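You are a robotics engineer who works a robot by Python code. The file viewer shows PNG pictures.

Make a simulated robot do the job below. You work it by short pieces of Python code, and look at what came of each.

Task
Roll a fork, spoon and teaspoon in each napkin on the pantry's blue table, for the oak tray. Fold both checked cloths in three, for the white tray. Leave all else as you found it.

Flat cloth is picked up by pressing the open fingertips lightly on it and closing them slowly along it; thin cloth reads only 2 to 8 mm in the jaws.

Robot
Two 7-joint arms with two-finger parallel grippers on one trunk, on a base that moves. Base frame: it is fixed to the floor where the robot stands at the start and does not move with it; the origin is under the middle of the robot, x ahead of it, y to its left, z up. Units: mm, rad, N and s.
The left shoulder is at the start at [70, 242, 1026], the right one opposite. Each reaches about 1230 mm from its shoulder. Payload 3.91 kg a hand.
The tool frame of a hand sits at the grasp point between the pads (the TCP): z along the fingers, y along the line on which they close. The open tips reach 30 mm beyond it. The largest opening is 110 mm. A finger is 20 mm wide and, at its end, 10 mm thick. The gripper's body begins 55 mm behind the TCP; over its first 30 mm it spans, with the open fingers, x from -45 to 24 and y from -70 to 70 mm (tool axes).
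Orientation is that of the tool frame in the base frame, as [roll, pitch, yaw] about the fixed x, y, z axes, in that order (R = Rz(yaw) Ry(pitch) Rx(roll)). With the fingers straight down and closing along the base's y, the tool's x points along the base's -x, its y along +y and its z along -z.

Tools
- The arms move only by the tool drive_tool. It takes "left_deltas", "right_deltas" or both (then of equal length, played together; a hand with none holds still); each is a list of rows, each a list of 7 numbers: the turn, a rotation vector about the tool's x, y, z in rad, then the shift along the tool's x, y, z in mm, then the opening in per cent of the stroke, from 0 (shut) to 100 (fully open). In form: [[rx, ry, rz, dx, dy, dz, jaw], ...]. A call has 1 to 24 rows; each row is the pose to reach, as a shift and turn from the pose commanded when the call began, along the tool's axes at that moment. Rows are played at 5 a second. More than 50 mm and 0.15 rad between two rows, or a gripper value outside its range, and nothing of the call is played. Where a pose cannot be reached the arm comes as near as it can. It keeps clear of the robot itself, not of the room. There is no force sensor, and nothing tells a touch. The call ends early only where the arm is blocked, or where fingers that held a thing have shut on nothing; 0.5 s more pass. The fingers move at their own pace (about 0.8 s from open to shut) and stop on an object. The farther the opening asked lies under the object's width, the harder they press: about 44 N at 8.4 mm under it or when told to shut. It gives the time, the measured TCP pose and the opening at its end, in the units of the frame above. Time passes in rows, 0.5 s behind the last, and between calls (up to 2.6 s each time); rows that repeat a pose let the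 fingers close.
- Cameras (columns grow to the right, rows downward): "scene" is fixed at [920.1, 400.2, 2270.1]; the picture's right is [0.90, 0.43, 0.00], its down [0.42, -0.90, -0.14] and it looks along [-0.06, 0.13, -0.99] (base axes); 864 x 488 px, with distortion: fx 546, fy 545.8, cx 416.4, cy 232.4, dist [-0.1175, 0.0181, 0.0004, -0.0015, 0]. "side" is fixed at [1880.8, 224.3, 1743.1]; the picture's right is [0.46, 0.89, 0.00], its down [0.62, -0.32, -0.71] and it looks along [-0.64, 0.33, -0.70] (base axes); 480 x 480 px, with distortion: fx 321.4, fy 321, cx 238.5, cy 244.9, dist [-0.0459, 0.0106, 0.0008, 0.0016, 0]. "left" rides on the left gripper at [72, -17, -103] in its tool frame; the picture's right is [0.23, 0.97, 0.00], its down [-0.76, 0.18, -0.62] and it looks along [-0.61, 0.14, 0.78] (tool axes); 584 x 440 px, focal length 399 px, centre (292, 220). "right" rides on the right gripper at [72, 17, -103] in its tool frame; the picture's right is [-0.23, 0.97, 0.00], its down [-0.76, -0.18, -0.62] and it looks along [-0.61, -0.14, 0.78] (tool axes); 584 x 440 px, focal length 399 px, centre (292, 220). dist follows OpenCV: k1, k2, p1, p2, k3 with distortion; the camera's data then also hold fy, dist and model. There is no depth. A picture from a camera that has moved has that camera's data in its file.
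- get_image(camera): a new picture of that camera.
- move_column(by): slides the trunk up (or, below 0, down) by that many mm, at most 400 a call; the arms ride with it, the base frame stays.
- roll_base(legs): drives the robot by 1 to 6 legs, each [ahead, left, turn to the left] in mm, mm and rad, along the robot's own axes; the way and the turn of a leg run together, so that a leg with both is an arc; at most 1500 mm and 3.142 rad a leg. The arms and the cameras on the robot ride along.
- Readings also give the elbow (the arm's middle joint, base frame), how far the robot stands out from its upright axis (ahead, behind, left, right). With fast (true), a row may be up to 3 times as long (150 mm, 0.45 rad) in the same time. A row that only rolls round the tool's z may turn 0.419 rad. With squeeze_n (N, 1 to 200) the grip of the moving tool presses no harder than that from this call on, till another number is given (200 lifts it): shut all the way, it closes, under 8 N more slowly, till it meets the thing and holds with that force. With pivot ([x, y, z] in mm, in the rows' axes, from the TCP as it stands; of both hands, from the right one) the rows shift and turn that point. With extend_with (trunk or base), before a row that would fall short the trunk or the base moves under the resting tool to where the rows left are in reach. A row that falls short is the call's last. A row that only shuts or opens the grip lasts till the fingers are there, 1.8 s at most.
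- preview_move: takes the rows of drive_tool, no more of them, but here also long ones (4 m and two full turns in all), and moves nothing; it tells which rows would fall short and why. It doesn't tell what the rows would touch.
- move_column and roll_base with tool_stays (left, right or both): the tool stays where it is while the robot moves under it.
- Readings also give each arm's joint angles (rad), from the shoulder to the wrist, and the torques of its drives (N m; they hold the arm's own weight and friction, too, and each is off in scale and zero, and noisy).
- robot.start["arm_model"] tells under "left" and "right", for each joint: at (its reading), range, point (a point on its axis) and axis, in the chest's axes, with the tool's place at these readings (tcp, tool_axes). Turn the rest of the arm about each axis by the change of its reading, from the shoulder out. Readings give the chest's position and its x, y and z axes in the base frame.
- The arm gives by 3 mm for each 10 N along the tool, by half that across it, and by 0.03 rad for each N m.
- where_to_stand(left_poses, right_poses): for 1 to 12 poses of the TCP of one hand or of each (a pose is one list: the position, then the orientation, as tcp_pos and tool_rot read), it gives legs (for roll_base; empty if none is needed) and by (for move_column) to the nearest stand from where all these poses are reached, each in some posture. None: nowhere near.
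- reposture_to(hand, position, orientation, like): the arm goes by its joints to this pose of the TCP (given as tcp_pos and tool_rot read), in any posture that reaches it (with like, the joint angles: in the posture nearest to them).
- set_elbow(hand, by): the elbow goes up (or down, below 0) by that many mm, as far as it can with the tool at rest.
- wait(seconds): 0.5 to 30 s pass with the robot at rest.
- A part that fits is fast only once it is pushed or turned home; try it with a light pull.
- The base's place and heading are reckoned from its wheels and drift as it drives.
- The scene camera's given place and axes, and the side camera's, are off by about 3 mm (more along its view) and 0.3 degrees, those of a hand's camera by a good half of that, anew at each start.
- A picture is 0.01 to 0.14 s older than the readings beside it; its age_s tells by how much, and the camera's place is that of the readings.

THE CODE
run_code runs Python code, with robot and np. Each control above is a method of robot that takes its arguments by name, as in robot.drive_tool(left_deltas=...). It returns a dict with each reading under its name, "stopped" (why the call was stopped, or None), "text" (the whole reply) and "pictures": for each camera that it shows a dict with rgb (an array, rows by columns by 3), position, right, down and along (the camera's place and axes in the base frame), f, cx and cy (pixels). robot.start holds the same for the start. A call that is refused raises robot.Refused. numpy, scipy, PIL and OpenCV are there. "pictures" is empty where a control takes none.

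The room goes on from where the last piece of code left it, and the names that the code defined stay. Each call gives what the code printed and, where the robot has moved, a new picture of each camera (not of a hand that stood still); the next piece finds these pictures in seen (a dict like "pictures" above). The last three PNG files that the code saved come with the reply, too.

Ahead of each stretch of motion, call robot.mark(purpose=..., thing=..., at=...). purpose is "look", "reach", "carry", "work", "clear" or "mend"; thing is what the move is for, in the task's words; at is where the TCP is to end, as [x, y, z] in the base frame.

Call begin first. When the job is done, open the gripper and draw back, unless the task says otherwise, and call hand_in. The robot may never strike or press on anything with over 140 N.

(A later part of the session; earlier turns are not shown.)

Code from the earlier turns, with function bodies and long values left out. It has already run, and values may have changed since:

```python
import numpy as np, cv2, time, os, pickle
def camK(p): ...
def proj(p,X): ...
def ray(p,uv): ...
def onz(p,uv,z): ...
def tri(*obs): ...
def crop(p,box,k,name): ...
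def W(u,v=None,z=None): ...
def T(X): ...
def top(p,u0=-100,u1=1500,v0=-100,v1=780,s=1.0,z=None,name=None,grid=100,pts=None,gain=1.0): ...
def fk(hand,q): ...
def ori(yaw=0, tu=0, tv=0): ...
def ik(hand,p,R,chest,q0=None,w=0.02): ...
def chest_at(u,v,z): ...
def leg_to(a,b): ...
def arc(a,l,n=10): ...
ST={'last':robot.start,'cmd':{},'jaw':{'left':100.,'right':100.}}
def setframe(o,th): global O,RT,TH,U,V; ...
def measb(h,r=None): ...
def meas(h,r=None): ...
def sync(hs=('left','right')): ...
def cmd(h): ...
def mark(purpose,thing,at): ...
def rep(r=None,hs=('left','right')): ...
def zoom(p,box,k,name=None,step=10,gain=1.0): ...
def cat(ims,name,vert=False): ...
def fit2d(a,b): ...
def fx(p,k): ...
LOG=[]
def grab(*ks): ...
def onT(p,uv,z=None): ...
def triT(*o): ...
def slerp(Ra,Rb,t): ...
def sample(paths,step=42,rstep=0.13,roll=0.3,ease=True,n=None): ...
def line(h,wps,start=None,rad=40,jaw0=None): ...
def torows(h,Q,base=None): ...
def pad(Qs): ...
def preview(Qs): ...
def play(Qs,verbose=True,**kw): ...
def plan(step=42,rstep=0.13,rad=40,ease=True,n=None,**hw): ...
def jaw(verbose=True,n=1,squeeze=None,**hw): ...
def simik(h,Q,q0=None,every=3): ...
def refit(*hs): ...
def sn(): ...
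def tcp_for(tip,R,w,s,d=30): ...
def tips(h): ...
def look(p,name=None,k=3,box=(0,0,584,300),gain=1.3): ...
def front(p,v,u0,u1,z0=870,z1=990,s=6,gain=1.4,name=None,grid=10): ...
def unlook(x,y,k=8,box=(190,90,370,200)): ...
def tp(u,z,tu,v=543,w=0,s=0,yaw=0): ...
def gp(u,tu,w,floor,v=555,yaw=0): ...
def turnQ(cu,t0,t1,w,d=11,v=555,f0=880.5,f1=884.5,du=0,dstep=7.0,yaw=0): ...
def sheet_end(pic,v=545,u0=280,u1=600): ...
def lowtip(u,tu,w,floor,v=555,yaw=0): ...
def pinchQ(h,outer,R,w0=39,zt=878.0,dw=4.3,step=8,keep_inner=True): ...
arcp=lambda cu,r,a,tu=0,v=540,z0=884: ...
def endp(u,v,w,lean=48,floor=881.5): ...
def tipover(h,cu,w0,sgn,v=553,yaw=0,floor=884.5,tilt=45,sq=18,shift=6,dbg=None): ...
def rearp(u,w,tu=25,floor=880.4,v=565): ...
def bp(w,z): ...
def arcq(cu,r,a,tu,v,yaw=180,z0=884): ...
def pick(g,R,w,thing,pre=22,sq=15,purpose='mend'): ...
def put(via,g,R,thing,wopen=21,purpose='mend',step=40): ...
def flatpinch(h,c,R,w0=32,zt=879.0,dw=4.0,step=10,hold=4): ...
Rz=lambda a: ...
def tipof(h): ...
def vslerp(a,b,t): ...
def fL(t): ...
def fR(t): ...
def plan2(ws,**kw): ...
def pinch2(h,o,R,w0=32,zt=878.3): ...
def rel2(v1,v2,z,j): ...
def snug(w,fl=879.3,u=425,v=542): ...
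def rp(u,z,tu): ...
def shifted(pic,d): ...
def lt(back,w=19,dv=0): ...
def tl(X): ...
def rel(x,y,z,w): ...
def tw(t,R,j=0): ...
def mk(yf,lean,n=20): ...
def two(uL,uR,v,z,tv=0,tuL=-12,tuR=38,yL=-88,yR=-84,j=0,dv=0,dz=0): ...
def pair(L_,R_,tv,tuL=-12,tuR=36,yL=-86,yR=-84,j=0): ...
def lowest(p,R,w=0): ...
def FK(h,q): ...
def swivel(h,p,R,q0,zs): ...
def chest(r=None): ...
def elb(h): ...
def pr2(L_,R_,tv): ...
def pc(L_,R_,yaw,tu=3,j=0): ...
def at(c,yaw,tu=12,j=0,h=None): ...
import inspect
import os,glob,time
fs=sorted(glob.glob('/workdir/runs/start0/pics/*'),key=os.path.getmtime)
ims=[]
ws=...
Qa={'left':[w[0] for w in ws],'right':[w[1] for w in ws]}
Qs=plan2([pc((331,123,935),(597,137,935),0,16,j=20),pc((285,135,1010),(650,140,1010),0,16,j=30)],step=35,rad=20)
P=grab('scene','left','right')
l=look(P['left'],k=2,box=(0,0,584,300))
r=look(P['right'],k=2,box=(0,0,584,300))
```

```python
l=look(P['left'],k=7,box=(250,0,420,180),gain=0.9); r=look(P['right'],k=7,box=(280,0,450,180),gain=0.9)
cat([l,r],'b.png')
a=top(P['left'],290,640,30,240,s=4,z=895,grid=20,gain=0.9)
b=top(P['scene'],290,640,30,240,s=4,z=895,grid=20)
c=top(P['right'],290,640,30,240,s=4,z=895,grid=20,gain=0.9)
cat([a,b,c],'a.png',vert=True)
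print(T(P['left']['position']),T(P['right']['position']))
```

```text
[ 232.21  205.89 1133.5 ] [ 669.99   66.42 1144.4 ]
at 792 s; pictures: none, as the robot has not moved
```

View /workdir/runs/start0/a.png

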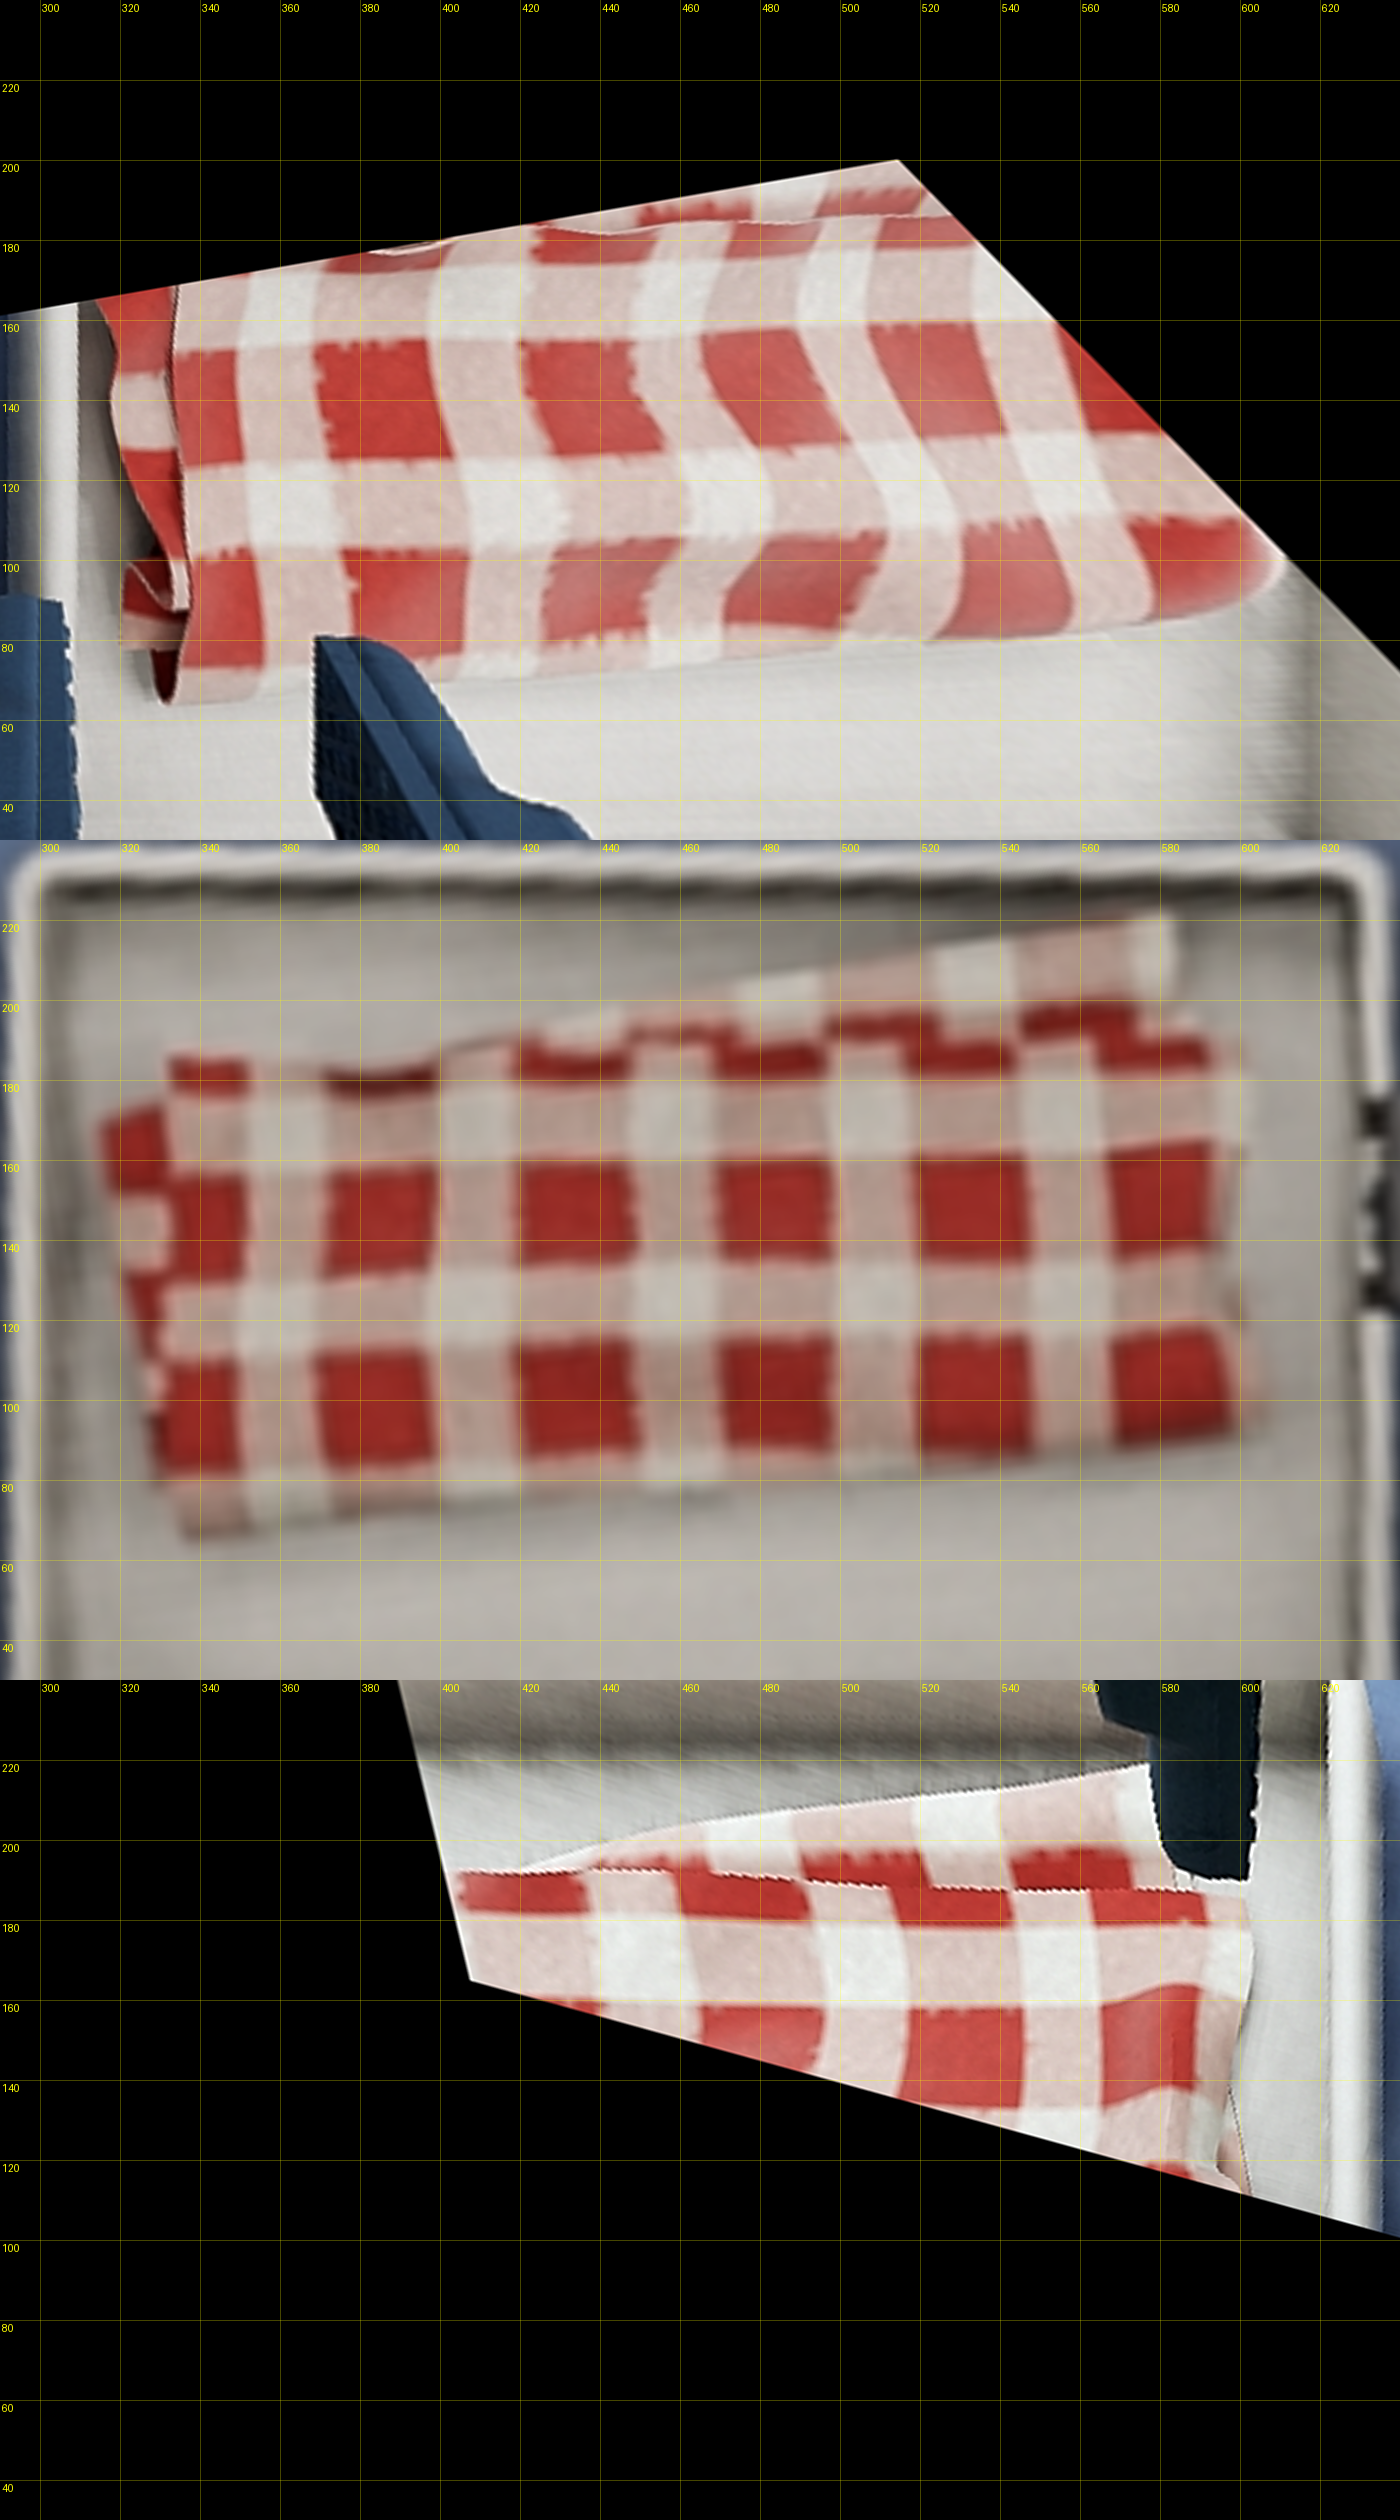

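View /workdir/runs/start0/b.png

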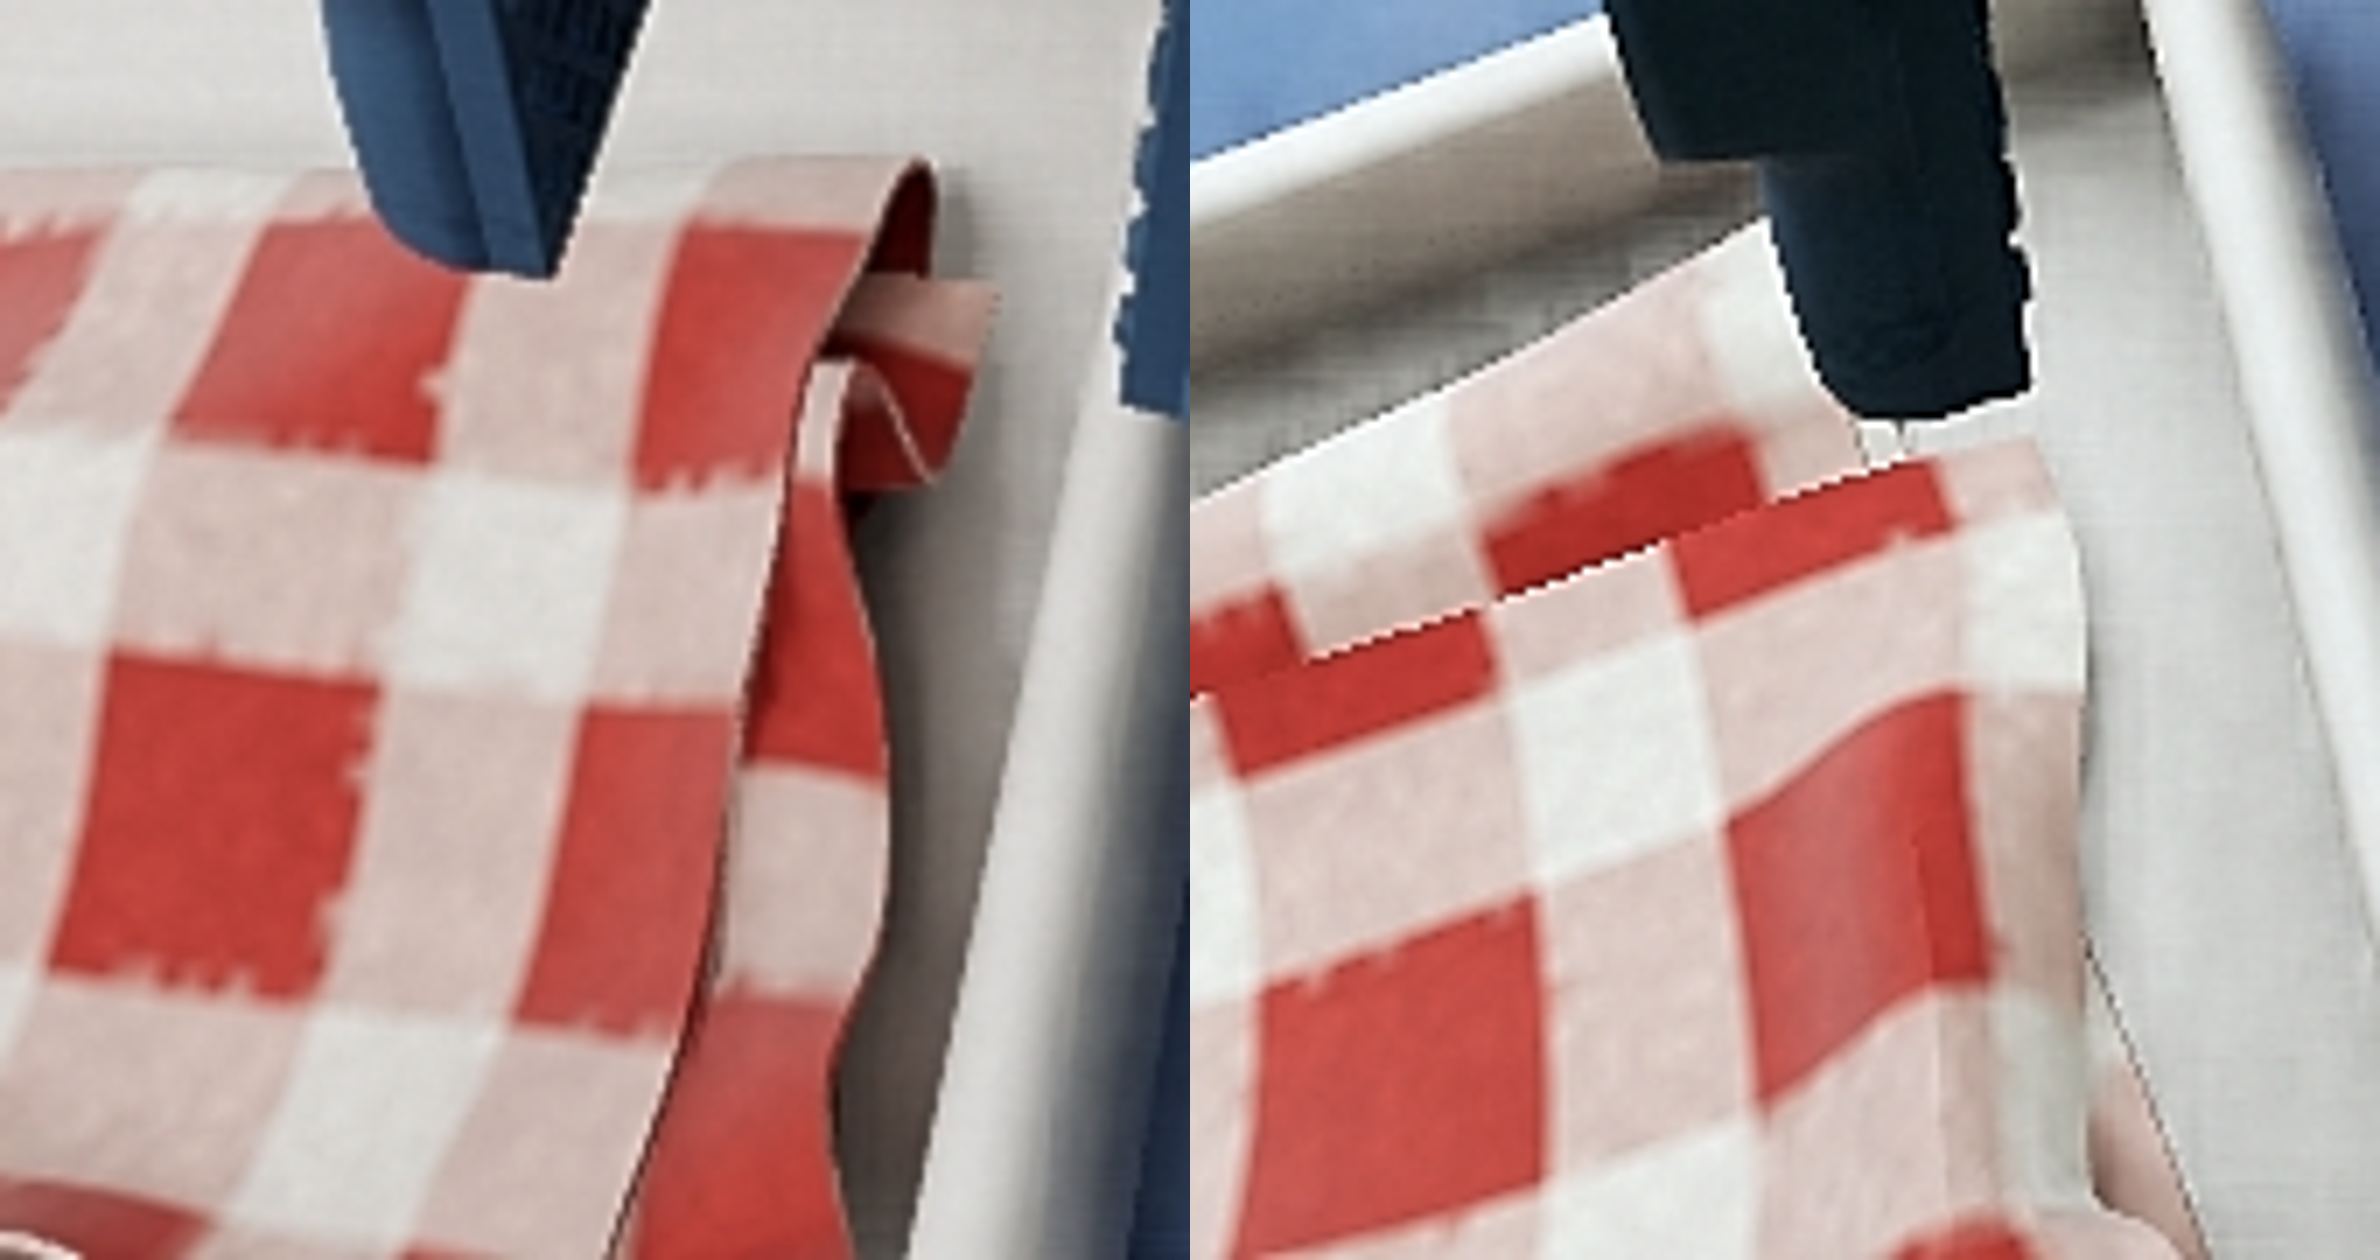

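```python
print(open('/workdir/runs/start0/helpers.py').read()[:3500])
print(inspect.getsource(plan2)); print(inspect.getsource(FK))
for h in ('left','right'):
    q=np.array(ST['last'][h+'_joint angles']); p,R,pts=FK(h,q); print(h,p,np.array(pts).round())
```

```text
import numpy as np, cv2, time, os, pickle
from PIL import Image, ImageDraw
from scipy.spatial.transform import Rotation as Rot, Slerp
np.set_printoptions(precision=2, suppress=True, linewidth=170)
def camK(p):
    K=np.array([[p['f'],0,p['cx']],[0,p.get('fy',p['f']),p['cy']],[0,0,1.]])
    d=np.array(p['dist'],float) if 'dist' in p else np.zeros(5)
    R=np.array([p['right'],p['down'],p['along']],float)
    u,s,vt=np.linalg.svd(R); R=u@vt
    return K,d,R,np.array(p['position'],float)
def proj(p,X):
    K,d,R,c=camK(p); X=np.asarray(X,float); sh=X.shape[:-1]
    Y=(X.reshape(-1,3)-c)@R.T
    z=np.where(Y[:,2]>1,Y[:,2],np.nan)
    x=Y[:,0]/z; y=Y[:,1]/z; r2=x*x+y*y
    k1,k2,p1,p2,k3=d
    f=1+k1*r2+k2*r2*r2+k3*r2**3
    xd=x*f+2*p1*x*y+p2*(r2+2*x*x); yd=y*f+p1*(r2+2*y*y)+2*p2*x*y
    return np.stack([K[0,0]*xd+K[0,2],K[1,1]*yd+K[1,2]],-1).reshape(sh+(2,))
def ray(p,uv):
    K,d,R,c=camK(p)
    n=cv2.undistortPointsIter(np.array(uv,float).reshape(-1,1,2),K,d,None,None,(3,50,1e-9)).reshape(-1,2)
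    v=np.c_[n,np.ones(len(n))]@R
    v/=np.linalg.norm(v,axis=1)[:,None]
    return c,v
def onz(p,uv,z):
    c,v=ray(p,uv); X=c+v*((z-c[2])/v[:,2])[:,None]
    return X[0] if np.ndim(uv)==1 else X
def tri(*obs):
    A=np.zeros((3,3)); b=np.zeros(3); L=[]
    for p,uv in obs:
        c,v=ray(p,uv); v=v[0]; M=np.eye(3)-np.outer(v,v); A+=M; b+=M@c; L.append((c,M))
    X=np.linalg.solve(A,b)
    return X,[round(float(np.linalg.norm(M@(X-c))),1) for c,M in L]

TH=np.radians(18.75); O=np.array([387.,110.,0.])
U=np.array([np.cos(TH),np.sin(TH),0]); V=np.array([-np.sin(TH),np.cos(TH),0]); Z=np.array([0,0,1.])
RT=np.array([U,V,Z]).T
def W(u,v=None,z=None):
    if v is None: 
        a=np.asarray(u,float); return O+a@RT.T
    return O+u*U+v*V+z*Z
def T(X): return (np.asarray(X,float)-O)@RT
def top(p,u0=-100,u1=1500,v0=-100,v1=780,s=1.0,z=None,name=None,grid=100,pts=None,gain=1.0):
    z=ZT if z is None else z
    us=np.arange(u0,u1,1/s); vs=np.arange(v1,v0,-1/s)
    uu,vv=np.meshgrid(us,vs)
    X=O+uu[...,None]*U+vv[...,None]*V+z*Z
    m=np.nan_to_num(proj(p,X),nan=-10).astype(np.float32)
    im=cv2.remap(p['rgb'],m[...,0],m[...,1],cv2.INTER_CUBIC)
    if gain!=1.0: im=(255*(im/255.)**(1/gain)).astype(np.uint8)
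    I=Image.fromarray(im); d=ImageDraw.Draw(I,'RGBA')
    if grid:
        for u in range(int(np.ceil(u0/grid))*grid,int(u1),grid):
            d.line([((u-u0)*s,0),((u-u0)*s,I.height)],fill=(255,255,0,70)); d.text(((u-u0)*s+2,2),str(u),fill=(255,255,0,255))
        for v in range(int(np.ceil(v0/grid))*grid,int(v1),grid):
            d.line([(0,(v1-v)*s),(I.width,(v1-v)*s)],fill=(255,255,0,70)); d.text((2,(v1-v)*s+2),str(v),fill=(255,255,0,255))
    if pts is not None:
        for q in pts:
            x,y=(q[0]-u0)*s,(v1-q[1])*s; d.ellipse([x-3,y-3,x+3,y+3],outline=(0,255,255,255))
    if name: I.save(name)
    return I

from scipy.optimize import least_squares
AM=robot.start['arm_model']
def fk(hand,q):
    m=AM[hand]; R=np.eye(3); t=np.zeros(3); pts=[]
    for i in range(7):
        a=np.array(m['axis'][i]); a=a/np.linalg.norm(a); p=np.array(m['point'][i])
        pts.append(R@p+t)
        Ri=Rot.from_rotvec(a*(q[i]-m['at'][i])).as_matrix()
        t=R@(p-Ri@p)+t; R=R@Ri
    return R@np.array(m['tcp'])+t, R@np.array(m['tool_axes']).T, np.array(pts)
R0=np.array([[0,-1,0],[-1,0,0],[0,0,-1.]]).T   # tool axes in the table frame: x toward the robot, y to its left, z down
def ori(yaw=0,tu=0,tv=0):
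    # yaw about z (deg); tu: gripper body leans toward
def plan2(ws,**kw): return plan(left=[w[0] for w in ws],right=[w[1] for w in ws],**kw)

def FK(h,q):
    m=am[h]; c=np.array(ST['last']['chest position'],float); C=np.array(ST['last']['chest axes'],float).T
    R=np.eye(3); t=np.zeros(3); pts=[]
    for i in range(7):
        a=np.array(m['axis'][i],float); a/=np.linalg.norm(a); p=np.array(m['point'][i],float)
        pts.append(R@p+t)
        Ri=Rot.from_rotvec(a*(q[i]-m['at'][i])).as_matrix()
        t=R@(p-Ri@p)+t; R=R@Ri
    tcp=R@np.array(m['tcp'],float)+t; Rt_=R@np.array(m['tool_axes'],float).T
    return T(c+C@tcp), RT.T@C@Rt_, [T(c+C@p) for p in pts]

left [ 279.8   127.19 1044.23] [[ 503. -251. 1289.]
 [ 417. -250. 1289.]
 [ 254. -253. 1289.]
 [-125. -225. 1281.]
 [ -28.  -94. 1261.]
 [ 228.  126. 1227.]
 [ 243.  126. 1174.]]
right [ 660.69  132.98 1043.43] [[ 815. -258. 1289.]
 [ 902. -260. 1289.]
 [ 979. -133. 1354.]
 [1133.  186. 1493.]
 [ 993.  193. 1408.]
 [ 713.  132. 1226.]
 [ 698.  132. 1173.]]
at 792 s; pictures: none, as the robot has not moved
```

```python
def far(L_,R_,tv,j=0,tuL=-2,tuR=2,yL=-86,yR=94): return pair(L_,R_,tv,tuL=tuL,tuR=tuR,yL=yL,yR=yR,j=j)
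def qs(h,Q,every=3):
    q=np.array(ST['last'][h+'_joint angles'])
    for i,(p,R,j) in enumerate(Q):
        q,e,er,pts=ik(h,p,R,chest(),q)
        if i%every==0 or i==len(Q)-1: print(h,i,(np.array(p)+30*R[:,2]).round(),q.round(2),round(e,1),round(er,3),pts[3].round())
ws=[far((340,165,965),(585,180,965),0,j=36),far((350,172,925),(572,186,925),0,j=36)]
Qs=plan2(ws,step=35,rstep=0.145,rad=30)
print(len(Qs['left'])); preview(Qs); qs('left',Qs['left']); qs('right',Qs['right'])
```

```text
14
every row is in reach
left 0 [ 287.  137. 1008.] [ 1.67  1.59 -1.85  2.43 -1.53  1.25  0.9 ] 0.0 0.0 [-124. -215. 1282.]
left 3 [302. 145. 997.] [ 1.62  1.54 -1.82  2.45 -1.63  1.24  1.41] 0.0 0.0 [-122. -186. 1283.]
left 6 [315. 153. 985.] [ 1.57  1.47 -1.8   2.45 -1.72  1.28  1.92] 0.0 0.0 [-116. -149. 1282.]
left 9 [329. 160. 973.] [ 1.53  1.39 -1.78  2.44 -1.76  1.33  2.41] 0.0 0.0 [-106. -108. 1277.]
left 12 [346. 169. 941.] [ 1.46  1.31 -1.77  2.41 -1.81  1.35  2.78] 0.0 0.0 [ -92.  -65. 1262.]
left 13 [350. 172. 925.] [ 1.42  1.29 -1.77  2.39 -1.84  1.34  2.79] 0.0 0.0 [ -89.  -57. 1255.]
right 0 [ 647.  141. 1008.] [ 2.    0.48 -2.17  2.39  1.5  -0.77  1.74] 0.0 0.0 [1134.  193. 1475.]
right 3 [631. 151. 997.] [ 1.92  0.45 -2.1   2.32  1.56 -0.88  1.28] 0.0 0.0 [1118.  213. 1441.]
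right 6 [614. 161. 985.] [ 1.85  0.41 -2.04  2.27  1.57 -0.98  0.86] 0.0 0.0 [1095.  231. 1415.]
right 9 [598. 171. 974.] [ 1.81  0.35 -2.01  2.22  1.56 -1.07  0.47] 0.0 0.0 [1067.  245. 1396.]
right 12 [577. 184. 941.] [ 1.74  0.29 -2.01  2.15  1.49 -1.12  0.18] 0.0 0.0 [1036.  260. 1364.]
right 13 [572. 186. 925.] [ 1.71  0.28 -2.01  2.13  1.46 -1.13  0.18] 0.0 0.0 [1031.  264. 1346.]
at 792 s; pictures: scene, side
```

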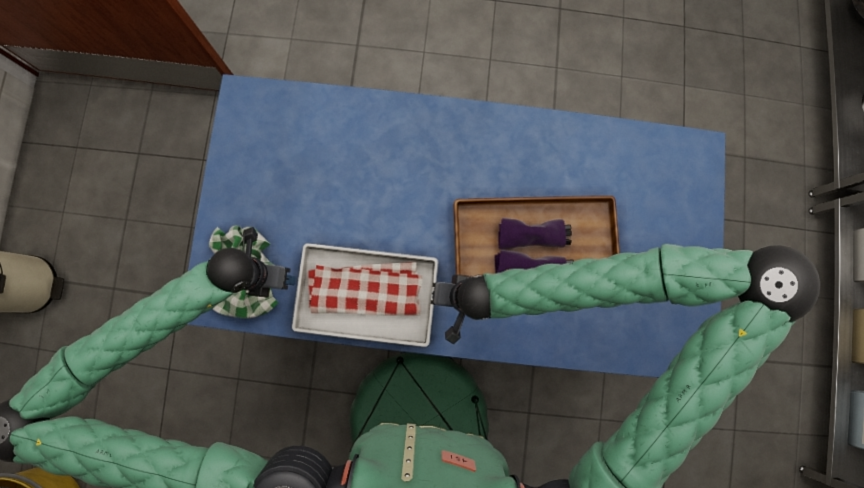

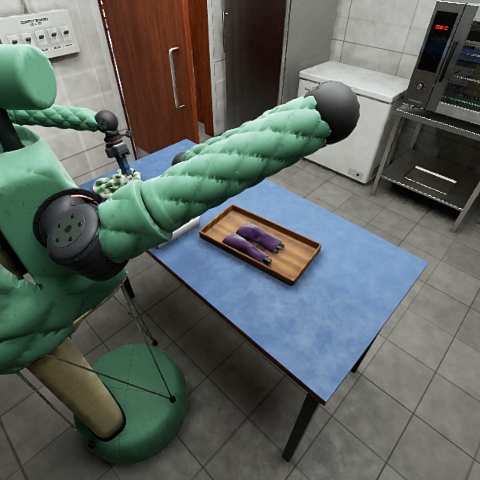

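```python
for yL in (-86,-266):
    ws=[far((340,165,965),(585,180,965),0,j=36,yL=yL),far((350,172,885),(572,186,885),0,j=36,yL=yL),far((350,150,980),(572,150,980),20,yL=yL),far((350,70,1030),(572,70,1030),35,yL=yL),far((350,183,897),(572,183,897),35,yL=yL)]
    Qs=plan2(ws,step=35,rstep=0.145,rad=30)
    print(yL,len(Qs['left'])); qs('left',Qs['left'],2)
qs('right',Qs['right'],2)
```

```text
-86 24
left 0 [ 287.  137. 1008.] [ 1.67  1.59 -1.85  2.43 -1.53  1.25  0.9 ] 0.0 0.0 [-124. -215. 1282.]
left 2 [ 297.  143. 1000.] [ 1.63  1.56 -1.83  2.44 -1.6   1.24  1.25] 0.0 0.0 [-123. -196. 1283.]
left 4 [307. 148. 992.] [ 1.6   1.52 -1.82  2.45 -1.67  1.25  1.59] 0.0 0.0 [-120. -173. 1283.]
left 6 [316. 153. 985.] [ 1.57  1.47 -1.8   2.45 -1.72  1.28  1.94] 0.0 0.0 [-116. -147. 1281.]
left 8 [325. 158. 976.] [ 1.54  1.42 -1.79  2.45 -1.75  1.31  2.28] 0.0 0.0 [-110. -120. 1279.]
left 10 [332. 162. 967.] [ 1.51  1.37 -1.78  2.44 -1.77  1.35  2.6 ] 0.0 0.0 [-103.  -95. 1274.]
left 12 [344. 168. 931.] [ 1.44  1.31 -1.78  2.4  -1.83  1.34  2.78] 0.0 0.0 [ -92.  -66. 1260.]
left 14 [350. 163. 924.] [ 1.42  1.26 -1.76  2.34 -1.69  1.4   2.75] 0.0 0.0 [ -84.  -44. 1252.]
left 16 [350. 135. 988.] [ 1.5   1.25 -1.72  2.32 -1.37  1.58  2.72] 0.0 0.0 [ -81.  -36. 1269.]
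left 18 [ 350.   83. 1016.] [ 1.54  1.26 -1.76  2.34 -1.17  1.67  2.75] 0.0 0.0 [ -84.  -41. 1277.]
left 20 [350. 127. 963.] [ 1.51  1.19 -1.82  2.22 -1.23  1.61  2.68] 0.0 0.0 [ -67.   -7. 1266.]
left 22 [350. 172. 910.] [ 1.46  1.11 -1.86  2.09 -1.27  1.57  2.61] 0.0 0.0 [ -47.   28. 1251.]
left 23 [350. 183. 897.] [ 1.46  1.09 -1.87  2.05 -1.28  1.56  2.59] 0.0 0.0 [ -42.   37. 1247.]
-266 24
left 0 [ 287.  136. 1008.] [ 1.67  1.59 -1.85  2.42 -1.52  1.26  0.76] 0.0 0.0 [-124. -212. 1282.]
left 2 [ 297.  141. 1000.] [ 1.64  1.54 -1.83  2.42 -1.54  1.28  0.55] 0.0 0.0 [-121. -184. 1284.]
left 4 [307. 145. 992.] [ 1.61  1.49 -1.82  2.42 -1.58  1.31  0.34] 0.0 0.0 [-118. -158. 1284.]
left 6 [316. 150. 985.] [ 1.58  1.44 -1.81  2.42 -1.62  1.33  0.14] 0.0 0.0 [-113. -132. 1282.]
left 8 [325. 156. 976.] [ 1.56  1.4  -1.8   2.42 -1.67  1.35 -0.06] 0.0 0.0 [-107. -109. 1280.]
left 10 [332. 161. 967.] [ 1.54  1.36 -1.8   2.42 -1.73  1.36 -0.27] 0.0 0.0 [-101.  -90. 1277.]
left 12 [344. 168. 931.] [ 1.48  1.31 -1.82  2.4  -1.83  1.33 -0.36] 0.0 0.0 [ -92.  -64. 1264.]
left 14 [350. 163. 924.] [ 1.46  1.26 -1.8   2.34 -1.69  1.38 -0.39] 0.0 0.0 [ -83.  -42. 1259.]
left 16 [350. 135. 988.] [ 1.53  1.25 -1.76  2.32 -1.37  1.57 -0.42] 0.0 0.0 [ -81.  -35. 1275.]
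left 18 [ 350.   83. 1016.] [ 1.55  1.26 -1.77  2.34 -1.17  1.66 -0.39] 0.0 0.0 [ -84.  -41. 1279.]
left 20 [350. 127. 963.] [ 1.5   1.19 -1.82  2.22 -1.23  1.62 -0.46] 0.0 0.0 [ -68.   -7. 1265.]
left 22 [350. 172. 910.] [ 1.45  1.12 -1.84  2.09 -1.28  1.58 -0.53] 0.0 0.0 [ -48.   27. 1247.]
left 23 [350. 183. 897.] [ 1.44  1.1  -1.85  2.06 -1.28  1.57 -0.55] 0.0 0.0 [ -42.   35. 1243.]
right 0 [ 647.  141. 1008.] [ 2.    0.48 -2.17  2.39  1.5  -0.77  1.74] 0.0 0.0 [1134.  193. 1475.]
right 2 [ 636.  148. 1000.] [ 1.94  0.46 -2.12  2.34  1.54 -0.84  1.42] 0.0 0.0 [1124.  207. 1452.]
right 4 [625. 154. 992.] [ 1.89  0.43 -2.08  2.3   1.57 -0.91  1.13] 0.0 0.0 [1110.  220. 1431.]
right 6 [613. 161. 985.] [ 1.85  0.4  -2.04  2.26  1.58 -0.98  0.84] 0.0 0.0 [1093.  231. 1415.]
right 8 [602. 168. 977.] [ 1.82  0.37 -2.02  2.23  1.57 -1.05  0.57] 0.0 0.0 [1075.  242. 1402.]
right 10 [593. 174. 967.] [ 1.79  0.33 -2.01  2.2   1.54 -1.1   0.32] 0.0 0.0 [1057.  250. 1390.]
right 12 [579. 183. 931.] [ 1.73  0.29 -2.02  2.15  1.47 -1.12  0.19] 0.0 0.0 [1037.  261. 1357.]
right 14 [572. 171. 924.] [ 1.65  0.31 -1.96  2.1   1.6  -1.16  0.08] 0.0 0.0 [1044.  263. 1319.]
right 16 [572. 135. 988.] [ 1.63  0.35 -1.83  2.09  1.9  -1.26 -0.02] 0.0 0.0 [1064.  257. 1311.]
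right 18 [ 572.   83. 1016.] [ 1.57  0.36 -1.77  2.12  2.09 -1.3  -0.03] 0.0 0.0 [1070.  255. 1283.]
right 20 [572. 127. 963.] [ 1.51  0.36 -1.8   2.01  2.04 -1.33 -0.12] 0.0 0.0 [1069.  254. 1249.]
right 22 [572. 172. 910.] [ 1.45  0.35 -1.82  1.88  2.   -1.35 -0.22] 0.0 0.0 [1062.  253. 1216.]
right 23 [572. 183. 897.] [ 1.43  0.34 -1.82  1.85  1.98 -1.36 -0.25] 0.0 0.0 [1060.  252. 1207.]
at 792 s; pictures: none, as the robot has not moved
```

```python
def far(L_,R_,tv,j=0,tuL=-2,tuR=2,yL=-266,yR=94): return pair(L_,R_,tv,tuL=tuL,tuR=tuR,yL=yL,yR=yR,j=j)
ws=[far((342,166,960),(582,182,960),0,j=36),far((350,172,922),(572,186,922),0,j=36)]
Qs=plan2(ws,step=35,rstep=0.145,rad=30)
mark('mend','red checked cloth',(572,186,952))
play(Qs)
P0=P; P=grab('scene','left','right')
a=top(P['left'],290,440,110,240,s=6,z=895,grid=10,gain=0.9)
c=top(P['right'],490,640,110,240,s=6,z=892,grid=10,gain=0.9)
cat([a,c],'a.png')
```

```text
t 794.9 stopped None chest [ 652.56 -314.16 1289.6 ]
  left [349.05 170.88 951.2 ] grip 34.6 off [ 0.1  -1.12 -0.78] 0.003 q [ 1.58  1.28 -1.95  2.41 -1.85  1.3  -0.31] elb [ -87.  -51. 1278.]
  right [572.3  184.38 952.6 ] grip 34.1 off [-0.75 -1.62  0.62] 0.003 q [ 1.92  0.16 -2.2   2.16  1.55 -0.88  0.23] elb [ 972.  252. 1454.]
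at 795 s; pictures: scene, right, left, side, a.png
```

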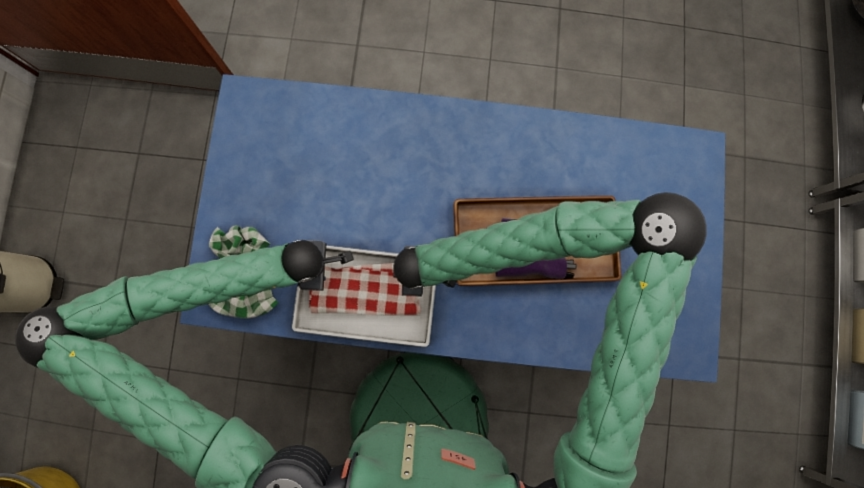

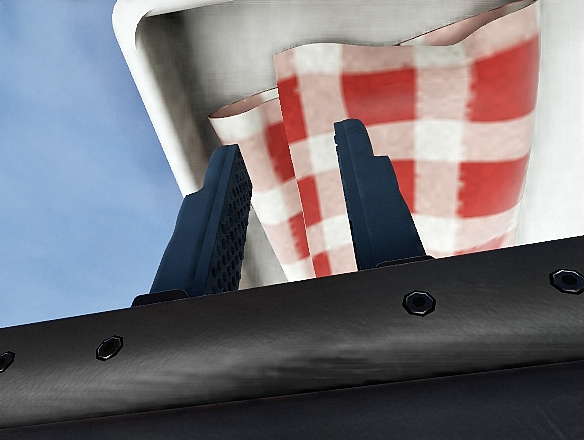

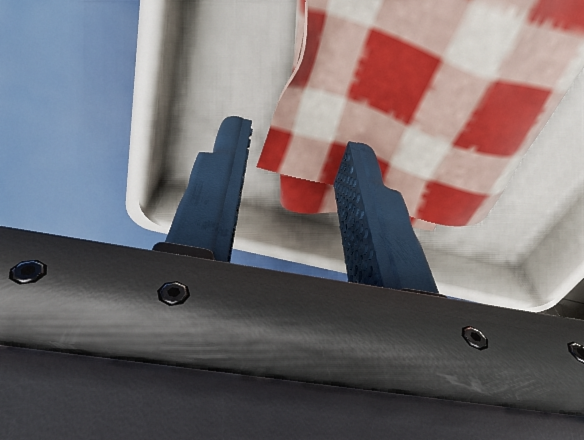

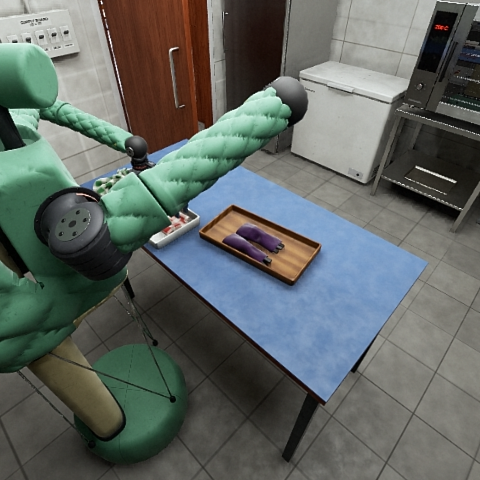

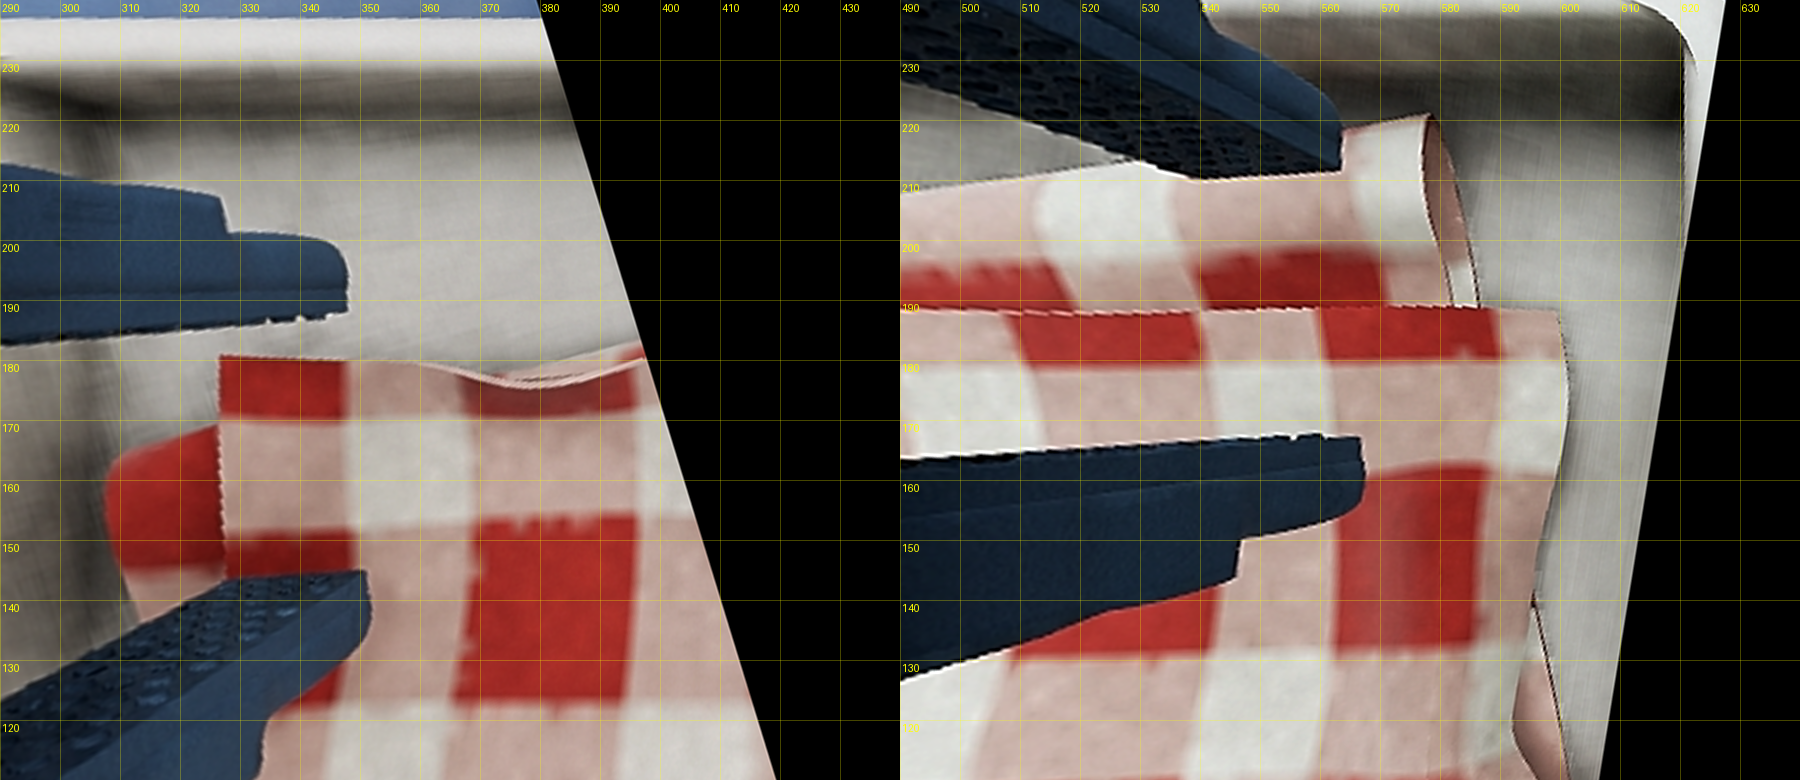

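```python
refit('left','right')
ws=[far((346,169.5,900),(568,185.5,900),0,j=36,tuL=0,tuR=0),far((346,169.5,886),(568,185.5,886),0,j=36,tuL=0,tuR=0)]
Qs=plan2(ws,step=12,rad=5)
play(Qs)
P=grab('left','right')
l=look(P['left'],k=2,box=(0,0,584,300)); r=look(P['right'],k=2,box=(0,0,584,300))
cat([l,r],'b.png',vert=True)
```

```text
t 796.9 stopped None chest [ 653.03 -316.04 1287.9 ]
  left [345.54 169.2  918.6 ] grip 34.6 off [-0.46 -0.3   2.6 ] 0.001 q [ 1.55  1.25 -2.    2.39 -1.92  1.28 -0.29] elb [ -83.  -38. 1270.]
  right [568.08 184.79 919.2 ] grip 33.8 off [ 0.08 -0.71  3.2 ] 0.003 q [ 1.88  0.12 -2.24  2.12  1.52 -0.89  0.25] elb [ 948.  261. 1432.]
at 797 s; pictures: scene, right, left, side, b.png
```

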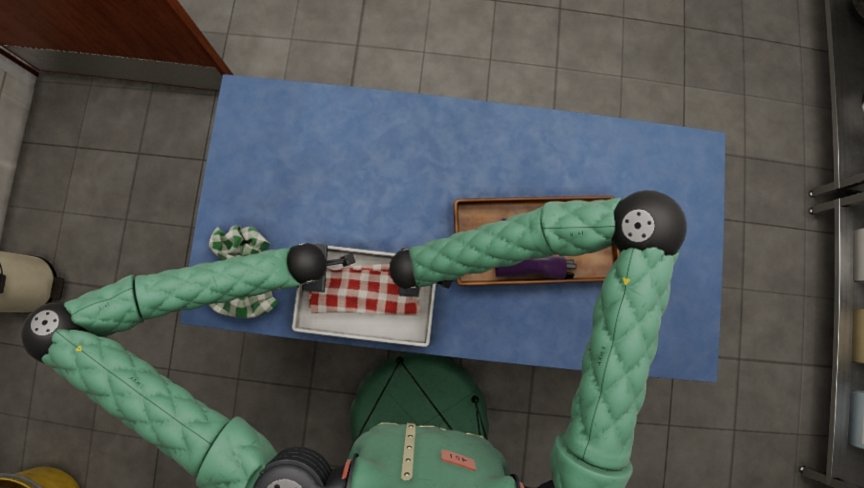

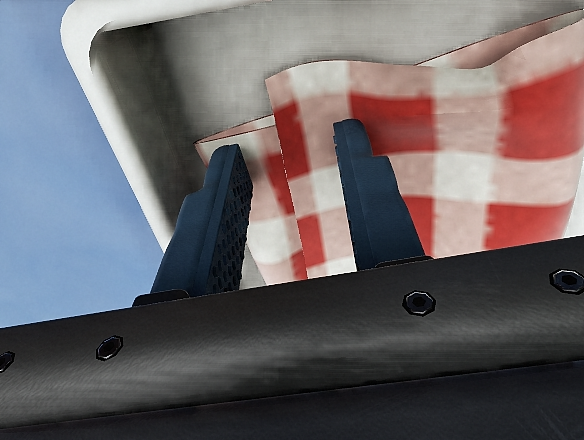

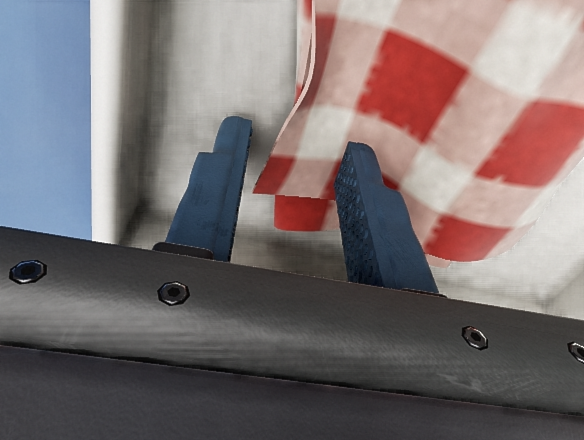

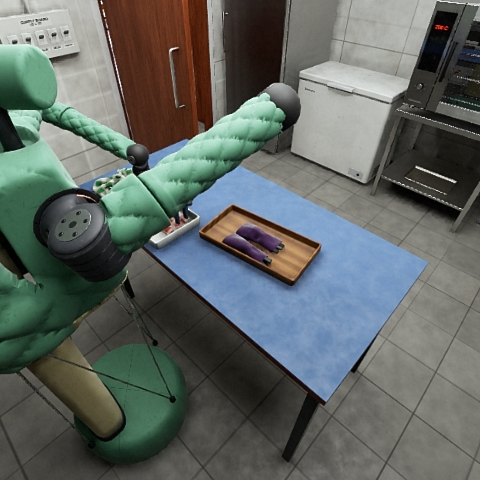

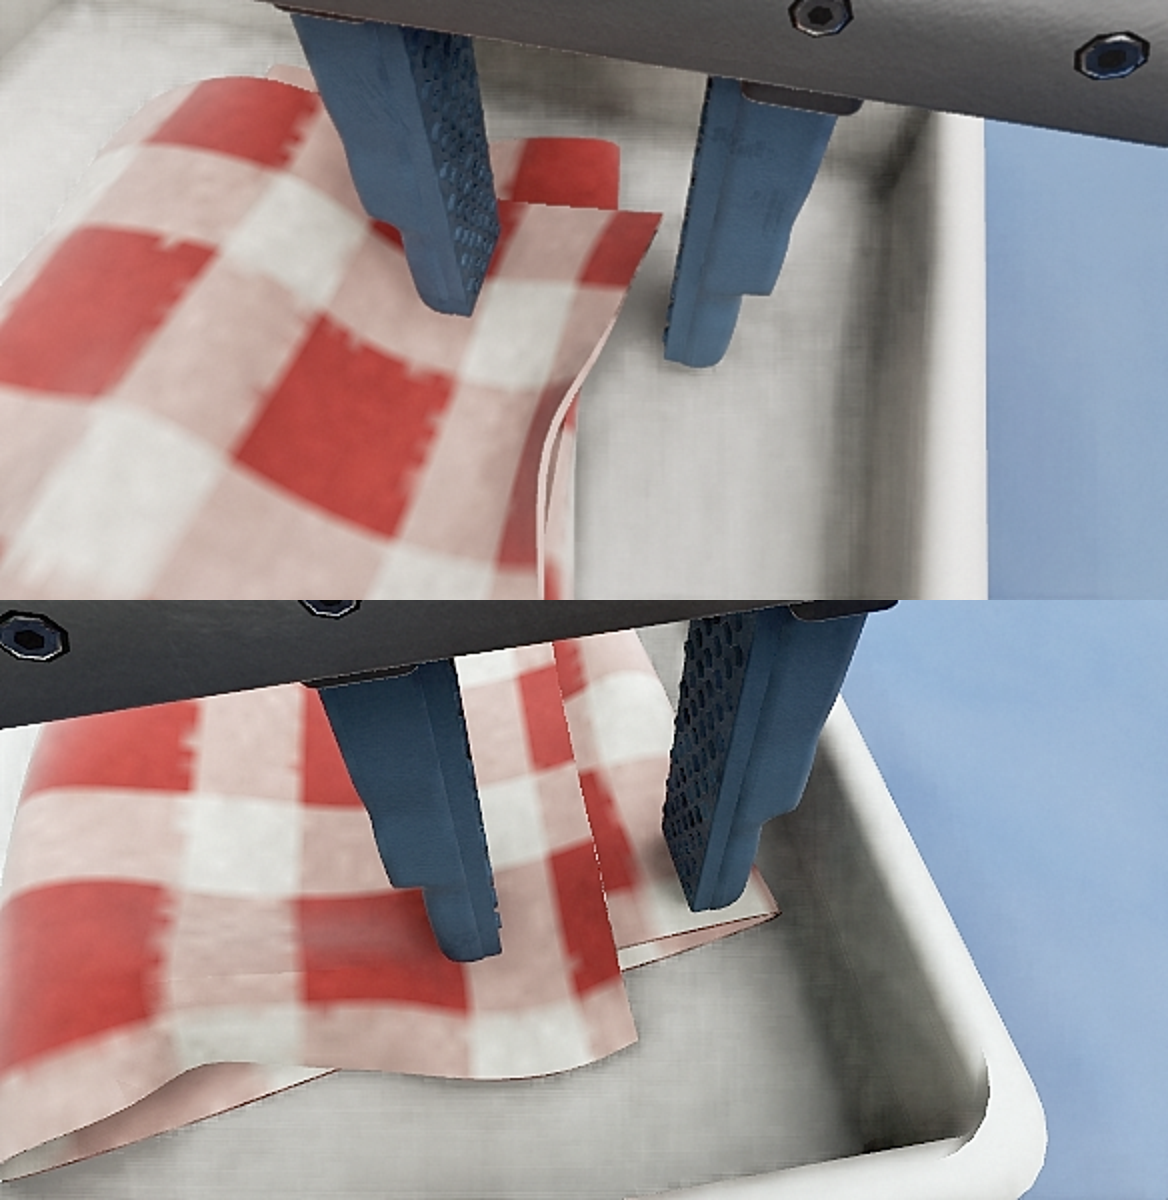

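```python
w=far((346,169.5,883),(568,185.5,883),0,j=36,tuL=0,tuR=0)
play({'left':[w[0]],'right':[w[1]]})
print(np.array(ST['last']['left_joint torques']) if 'left_joint torques' in ST['last'] else [k for k in ST['last']])
P=grab('left','right')
l=look(P['left'],k=2,box=(0,0,584,300)); r=look(P['right'],k=2,box=(0,0,584,300))
cat([l,r],'b.png',vert=True)
```

```text
t 798.0 stopped None chest [ 653.48 -316.85 1288.  ]
  left [345.8  169.32 918.3 ] grip 34.8 off [-0.2  -0.18  5.3 ] 0.007 q [ 1.55  1.25 -2.    2.39 -1.91  1.28 -0.29] elb [ -81.  -37. 1270.]
  right [568.11 185.74 919.  ] grip 36.4 off [0.11 0.24 6.  ] 0.004 q [ 1.88  0.13 -2.23  2.12  1.52 -0.88  0.24] elb [ 950.  261. 1430.]
[17.77 -1.61  7.29  3.48 -0.12 -0.63 -0.38]
at 798 s; pictures: scene, side, b.png
```

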